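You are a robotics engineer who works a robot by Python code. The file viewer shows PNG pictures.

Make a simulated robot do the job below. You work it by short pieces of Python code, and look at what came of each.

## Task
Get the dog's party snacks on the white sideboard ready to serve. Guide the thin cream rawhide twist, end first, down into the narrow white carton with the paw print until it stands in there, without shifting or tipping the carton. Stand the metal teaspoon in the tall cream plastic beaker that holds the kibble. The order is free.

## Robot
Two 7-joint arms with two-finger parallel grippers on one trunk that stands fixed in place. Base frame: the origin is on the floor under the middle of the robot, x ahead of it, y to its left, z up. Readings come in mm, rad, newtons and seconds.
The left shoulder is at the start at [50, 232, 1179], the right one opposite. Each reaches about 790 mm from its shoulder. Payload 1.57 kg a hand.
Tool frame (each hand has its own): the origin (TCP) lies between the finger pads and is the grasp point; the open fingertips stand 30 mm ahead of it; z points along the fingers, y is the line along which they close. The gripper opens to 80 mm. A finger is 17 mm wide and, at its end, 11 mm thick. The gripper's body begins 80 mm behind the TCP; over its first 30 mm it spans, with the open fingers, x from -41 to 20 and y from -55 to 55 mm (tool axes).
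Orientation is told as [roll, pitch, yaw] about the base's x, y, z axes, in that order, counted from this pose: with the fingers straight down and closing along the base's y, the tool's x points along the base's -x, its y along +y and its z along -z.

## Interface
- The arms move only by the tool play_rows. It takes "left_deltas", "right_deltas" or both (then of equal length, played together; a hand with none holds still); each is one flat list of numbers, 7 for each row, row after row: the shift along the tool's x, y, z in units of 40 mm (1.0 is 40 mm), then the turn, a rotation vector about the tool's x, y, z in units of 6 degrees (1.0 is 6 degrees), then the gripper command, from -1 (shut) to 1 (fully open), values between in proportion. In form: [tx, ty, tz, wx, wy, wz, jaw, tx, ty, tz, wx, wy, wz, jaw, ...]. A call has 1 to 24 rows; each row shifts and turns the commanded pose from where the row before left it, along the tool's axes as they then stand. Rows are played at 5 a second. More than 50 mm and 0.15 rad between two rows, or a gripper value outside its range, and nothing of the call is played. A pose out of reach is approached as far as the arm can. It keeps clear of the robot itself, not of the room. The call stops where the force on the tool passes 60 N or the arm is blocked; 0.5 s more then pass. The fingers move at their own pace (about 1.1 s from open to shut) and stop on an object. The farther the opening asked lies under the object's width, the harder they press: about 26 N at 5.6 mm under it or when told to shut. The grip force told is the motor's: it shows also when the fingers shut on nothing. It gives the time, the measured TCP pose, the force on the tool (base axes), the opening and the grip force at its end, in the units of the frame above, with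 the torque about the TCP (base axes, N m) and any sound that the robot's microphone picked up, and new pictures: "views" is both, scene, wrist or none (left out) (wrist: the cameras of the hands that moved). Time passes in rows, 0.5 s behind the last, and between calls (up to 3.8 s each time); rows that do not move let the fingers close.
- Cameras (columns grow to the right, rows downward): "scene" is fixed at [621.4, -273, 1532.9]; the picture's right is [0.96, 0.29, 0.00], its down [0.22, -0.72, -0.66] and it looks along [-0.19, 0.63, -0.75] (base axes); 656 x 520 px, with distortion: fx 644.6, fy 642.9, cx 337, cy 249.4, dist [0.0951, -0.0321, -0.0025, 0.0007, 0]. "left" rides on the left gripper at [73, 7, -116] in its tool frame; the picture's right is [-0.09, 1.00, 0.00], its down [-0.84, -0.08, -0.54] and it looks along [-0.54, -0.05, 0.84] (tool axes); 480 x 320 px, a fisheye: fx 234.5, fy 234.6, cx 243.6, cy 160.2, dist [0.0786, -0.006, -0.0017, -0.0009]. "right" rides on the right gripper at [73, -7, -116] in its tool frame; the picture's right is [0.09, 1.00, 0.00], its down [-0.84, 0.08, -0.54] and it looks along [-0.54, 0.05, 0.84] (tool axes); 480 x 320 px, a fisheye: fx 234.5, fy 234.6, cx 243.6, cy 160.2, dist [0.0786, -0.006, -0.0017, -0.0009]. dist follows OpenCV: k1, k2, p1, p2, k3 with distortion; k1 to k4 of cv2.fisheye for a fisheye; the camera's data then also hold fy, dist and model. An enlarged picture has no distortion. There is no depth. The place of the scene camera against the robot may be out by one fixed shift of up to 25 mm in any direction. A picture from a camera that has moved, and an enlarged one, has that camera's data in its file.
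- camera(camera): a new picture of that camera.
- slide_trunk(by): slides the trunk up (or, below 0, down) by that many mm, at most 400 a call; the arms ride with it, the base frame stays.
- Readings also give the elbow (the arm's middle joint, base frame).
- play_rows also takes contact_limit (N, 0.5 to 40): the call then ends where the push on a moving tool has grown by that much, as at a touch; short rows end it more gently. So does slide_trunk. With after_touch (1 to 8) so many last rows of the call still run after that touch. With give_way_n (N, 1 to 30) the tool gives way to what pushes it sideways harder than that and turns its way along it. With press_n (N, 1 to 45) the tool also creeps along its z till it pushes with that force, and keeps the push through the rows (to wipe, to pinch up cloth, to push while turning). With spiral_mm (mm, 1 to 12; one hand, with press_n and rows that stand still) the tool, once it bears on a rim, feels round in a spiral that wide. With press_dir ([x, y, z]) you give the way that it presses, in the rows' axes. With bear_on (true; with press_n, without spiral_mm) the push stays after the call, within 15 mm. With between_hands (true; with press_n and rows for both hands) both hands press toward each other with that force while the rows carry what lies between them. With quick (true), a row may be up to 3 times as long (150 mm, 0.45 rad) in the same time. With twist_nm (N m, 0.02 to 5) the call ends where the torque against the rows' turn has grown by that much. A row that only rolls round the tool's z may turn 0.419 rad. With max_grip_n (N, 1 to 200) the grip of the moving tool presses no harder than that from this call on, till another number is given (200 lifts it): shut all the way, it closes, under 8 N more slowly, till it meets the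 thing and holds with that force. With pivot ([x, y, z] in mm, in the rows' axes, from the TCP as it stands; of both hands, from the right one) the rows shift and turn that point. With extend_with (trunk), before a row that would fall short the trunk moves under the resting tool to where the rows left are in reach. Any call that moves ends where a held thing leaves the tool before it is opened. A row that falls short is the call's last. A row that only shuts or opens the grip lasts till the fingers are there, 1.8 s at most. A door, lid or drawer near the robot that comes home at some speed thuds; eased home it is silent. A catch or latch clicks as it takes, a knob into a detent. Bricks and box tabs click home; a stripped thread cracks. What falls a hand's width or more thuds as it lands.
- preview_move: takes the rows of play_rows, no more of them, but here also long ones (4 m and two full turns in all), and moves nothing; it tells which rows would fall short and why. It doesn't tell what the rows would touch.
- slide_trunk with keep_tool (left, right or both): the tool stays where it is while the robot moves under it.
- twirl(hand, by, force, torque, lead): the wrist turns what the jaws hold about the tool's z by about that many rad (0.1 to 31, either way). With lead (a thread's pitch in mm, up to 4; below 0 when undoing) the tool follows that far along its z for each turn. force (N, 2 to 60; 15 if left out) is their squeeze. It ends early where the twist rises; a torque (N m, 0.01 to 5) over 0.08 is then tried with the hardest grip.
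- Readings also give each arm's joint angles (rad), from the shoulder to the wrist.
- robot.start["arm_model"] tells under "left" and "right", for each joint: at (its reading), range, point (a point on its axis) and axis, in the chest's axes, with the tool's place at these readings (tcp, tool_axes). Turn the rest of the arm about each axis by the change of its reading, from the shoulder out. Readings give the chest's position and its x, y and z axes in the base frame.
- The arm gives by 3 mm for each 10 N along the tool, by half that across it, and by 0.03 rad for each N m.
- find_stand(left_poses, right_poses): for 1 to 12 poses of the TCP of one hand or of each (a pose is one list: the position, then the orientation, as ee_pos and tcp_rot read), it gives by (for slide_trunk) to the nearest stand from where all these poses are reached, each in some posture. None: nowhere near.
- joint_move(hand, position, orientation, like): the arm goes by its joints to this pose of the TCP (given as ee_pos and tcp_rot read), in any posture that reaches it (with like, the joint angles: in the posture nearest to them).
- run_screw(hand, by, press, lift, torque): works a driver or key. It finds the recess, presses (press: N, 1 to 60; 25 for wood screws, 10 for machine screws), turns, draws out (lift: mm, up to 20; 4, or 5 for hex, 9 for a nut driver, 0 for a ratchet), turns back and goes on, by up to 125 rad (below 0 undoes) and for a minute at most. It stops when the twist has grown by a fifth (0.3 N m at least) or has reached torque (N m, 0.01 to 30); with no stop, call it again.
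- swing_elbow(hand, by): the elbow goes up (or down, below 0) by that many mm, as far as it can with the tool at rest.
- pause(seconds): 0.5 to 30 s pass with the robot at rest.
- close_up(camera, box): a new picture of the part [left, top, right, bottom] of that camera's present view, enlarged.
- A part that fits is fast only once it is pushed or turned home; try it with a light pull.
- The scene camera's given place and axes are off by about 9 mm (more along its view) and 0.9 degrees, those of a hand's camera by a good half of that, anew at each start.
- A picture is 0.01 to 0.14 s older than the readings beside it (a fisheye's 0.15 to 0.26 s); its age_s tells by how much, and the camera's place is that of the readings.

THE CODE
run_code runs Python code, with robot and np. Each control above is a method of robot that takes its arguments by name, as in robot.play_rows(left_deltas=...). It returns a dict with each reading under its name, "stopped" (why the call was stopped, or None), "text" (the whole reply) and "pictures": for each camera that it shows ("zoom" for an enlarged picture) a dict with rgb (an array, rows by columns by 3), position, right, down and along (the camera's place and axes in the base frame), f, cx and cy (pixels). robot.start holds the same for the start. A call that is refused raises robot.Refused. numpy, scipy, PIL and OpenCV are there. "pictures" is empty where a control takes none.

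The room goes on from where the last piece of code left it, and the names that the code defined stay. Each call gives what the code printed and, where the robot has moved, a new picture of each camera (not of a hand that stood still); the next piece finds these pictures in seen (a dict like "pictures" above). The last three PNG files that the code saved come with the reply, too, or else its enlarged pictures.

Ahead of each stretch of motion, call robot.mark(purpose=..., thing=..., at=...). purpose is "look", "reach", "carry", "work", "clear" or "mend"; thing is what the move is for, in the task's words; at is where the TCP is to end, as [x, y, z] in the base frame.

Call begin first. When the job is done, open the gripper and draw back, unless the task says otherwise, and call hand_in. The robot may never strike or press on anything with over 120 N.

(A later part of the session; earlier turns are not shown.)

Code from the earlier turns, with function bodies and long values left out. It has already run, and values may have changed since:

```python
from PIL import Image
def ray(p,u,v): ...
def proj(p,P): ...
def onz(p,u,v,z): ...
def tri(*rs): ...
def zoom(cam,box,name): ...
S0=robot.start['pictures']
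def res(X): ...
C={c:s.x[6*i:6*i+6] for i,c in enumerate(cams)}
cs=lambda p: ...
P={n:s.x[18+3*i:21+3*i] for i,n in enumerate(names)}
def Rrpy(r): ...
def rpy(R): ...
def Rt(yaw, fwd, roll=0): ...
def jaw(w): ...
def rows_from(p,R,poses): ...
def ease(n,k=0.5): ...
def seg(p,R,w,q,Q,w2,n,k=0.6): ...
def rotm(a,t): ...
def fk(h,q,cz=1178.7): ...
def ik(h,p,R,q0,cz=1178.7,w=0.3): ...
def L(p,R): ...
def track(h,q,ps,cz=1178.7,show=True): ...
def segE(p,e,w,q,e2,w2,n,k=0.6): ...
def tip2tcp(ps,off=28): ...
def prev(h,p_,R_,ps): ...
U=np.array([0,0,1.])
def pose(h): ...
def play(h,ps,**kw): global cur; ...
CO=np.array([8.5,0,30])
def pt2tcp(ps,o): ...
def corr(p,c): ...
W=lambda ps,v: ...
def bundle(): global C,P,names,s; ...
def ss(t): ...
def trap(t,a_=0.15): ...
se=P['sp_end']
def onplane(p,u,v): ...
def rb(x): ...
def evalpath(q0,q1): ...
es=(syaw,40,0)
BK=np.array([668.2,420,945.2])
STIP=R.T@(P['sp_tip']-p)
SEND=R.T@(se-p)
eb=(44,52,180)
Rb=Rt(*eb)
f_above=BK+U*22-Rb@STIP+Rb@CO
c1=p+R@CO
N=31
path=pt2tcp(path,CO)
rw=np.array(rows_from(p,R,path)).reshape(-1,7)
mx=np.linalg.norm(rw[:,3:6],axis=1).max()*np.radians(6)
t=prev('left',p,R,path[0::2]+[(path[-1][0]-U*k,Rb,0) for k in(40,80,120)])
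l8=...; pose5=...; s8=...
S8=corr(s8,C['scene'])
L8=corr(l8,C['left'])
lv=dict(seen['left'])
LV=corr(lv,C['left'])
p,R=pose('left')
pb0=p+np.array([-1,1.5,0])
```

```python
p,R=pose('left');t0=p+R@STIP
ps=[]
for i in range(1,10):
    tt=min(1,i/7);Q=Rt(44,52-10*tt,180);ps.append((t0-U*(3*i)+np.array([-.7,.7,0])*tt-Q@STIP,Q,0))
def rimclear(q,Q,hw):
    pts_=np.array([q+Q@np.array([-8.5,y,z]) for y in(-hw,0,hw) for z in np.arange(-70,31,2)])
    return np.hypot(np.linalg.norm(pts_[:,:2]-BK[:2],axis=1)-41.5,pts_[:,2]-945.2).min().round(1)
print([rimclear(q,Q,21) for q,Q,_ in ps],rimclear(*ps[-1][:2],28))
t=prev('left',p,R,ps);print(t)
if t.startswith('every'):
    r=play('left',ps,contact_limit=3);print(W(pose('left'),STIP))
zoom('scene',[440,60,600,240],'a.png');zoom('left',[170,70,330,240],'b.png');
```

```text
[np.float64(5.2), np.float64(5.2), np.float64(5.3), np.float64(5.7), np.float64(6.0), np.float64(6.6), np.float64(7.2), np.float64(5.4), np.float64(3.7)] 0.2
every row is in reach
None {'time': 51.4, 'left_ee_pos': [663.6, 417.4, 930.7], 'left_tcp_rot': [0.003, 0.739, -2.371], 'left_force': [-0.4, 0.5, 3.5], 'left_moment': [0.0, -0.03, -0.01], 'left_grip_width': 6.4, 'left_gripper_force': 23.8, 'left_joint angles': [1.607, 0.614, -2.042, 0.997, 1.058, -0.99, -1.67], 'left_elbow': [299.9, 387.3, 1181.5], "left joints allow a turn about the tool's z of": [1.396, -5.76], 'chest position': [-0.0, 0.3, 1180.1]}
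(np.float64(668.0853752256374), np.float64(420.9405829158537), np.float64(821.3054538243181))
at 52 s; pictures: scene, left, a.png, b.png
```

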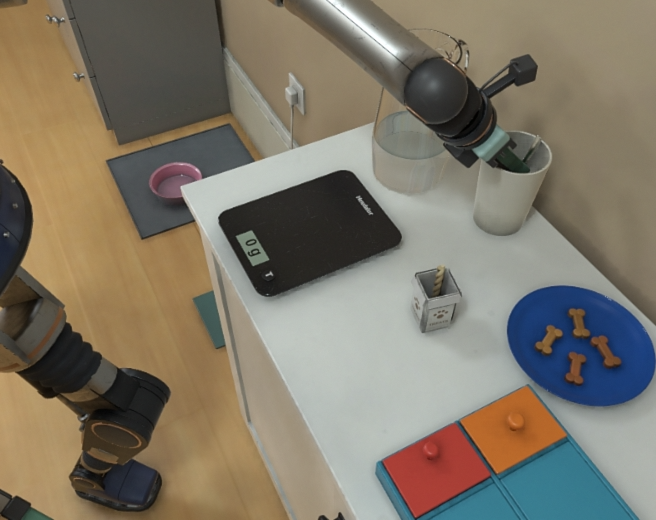

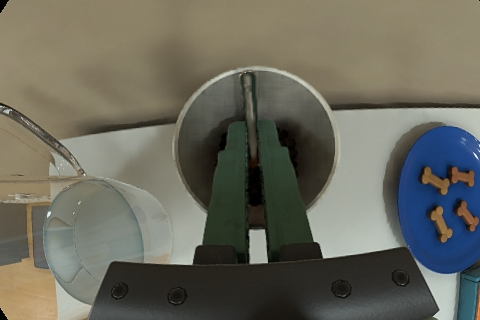

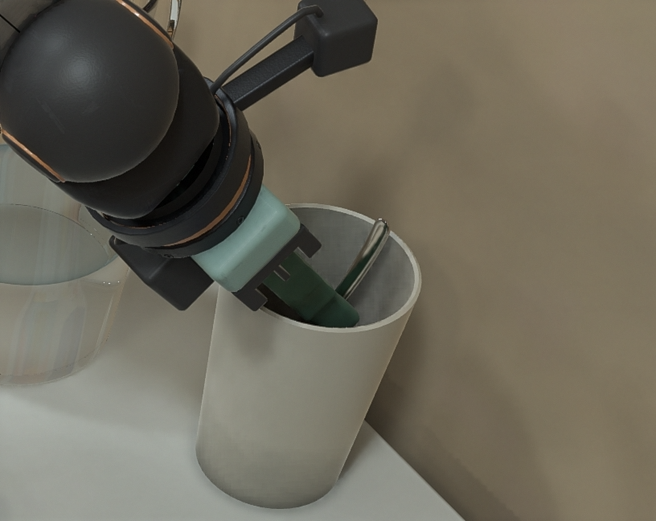

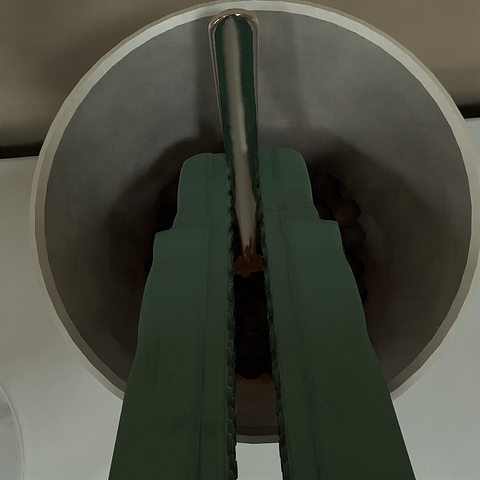

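```python
p,R=pose('left');bk=-R[:,2]
ps=[(p+U*1.5,R,14),(p+U*2.5,R,14),(p+U*3,R,14),(p+U*5+bk*5,R,14),(p+U*8+bk*16,R,14),(p+U*12+bk*34,R,14),(p+U*17+bk*58,R,14),(p+U*20+bk*88,R,14)]
p1=ps[-1][0];end=np.array([520,270,1075.]);c_=p1+bk*70
for t in(1-(1-np.arange(1,7)/6)**1.4):
    ps.append(((1-t)**2*p1+2*t*(1-t)*c_+t*t*end,R,14+66*t))
print([rimclear(q,Q,25) for q,Q,_ in ps[:8]])
t=prev('left',p,R,ps);print(t)
if t.startswith('every'):
    robot.mark(purpose='clear',thing='metal teaspoon',at=[float(x) for x in end])
    r=play('left',ps);print([l for l in r['text'].splitlines() if 'sound' in l or 'heard' in l])
za=zoom('scene',[450,110,580,245],'a.png');zb=zoom('scene',[390,245,490,345],'b.png')
now=robot.camera(camera='scene')['pictures']['scene']['rgb']
Image.fromarray(np.clip(np.abs(now.astype(int)-S0['scene']['rgb'].astype(int))*3,0,255).astype('uint8')).save('c.png')
```

```text
[np.float64(2.4), np.float64(2.8), np.float64(3.1), np.float64(4.2), np.float64(5.8), np.float64(7.9), np.float64(17.5), np.float64(43.6)]
every row is in reach
None {'time': 58.8, 'left_ee_pos': [519.1, 270.0, 1075.0], 'left_tcp_rot': [0.003, 0.732, -2.374], 'left_force': [0.2, 1.0, 0.2], 'left_moment': [0.03, 0.04, -0.03], 'left_grip_width': 79.9, 'left_gripper_force': 0.1, 'left_joint angles': [2.03, 0.707, -1.974, 1.868, 1.175, -1.602, -1.257], 'left_elbow': [265.2, 409.8, 1276.8], "left joints allow a turn about the tool's z of": [1.745, -4.538], 'chest position': [0.2, 0.4, 1180.1]}
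[]
at 59 s; pictures: scene, left, a.png, b.png, c.png
```

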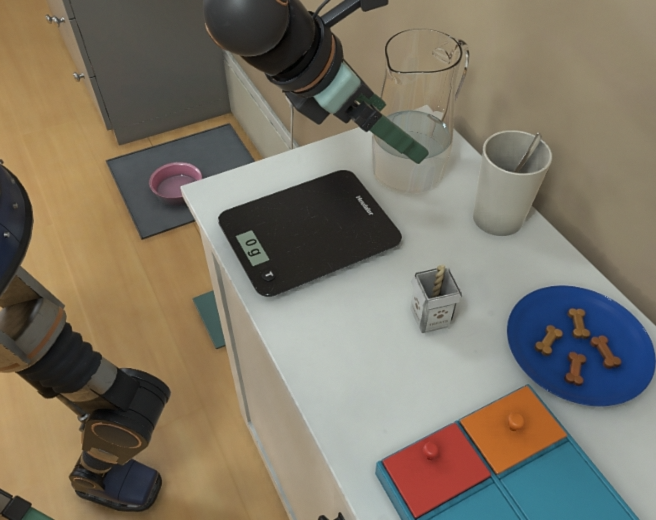

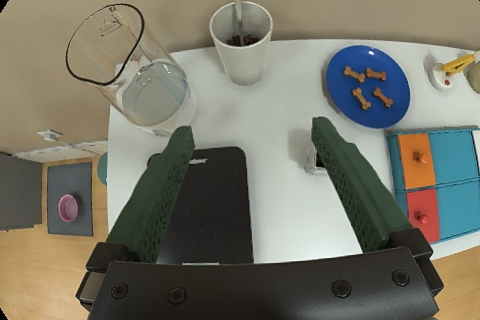

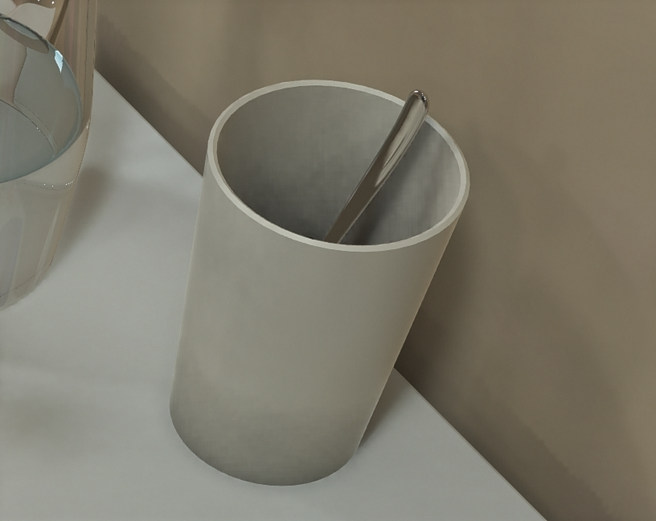

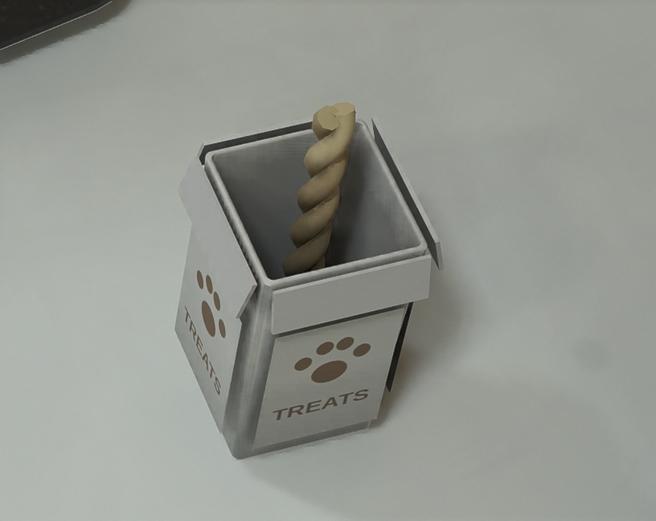

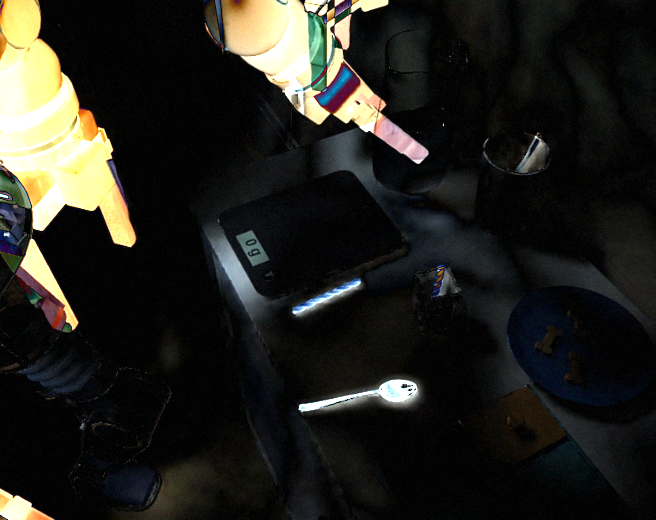

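Request:
hand_in()

```text
Handed in.
```

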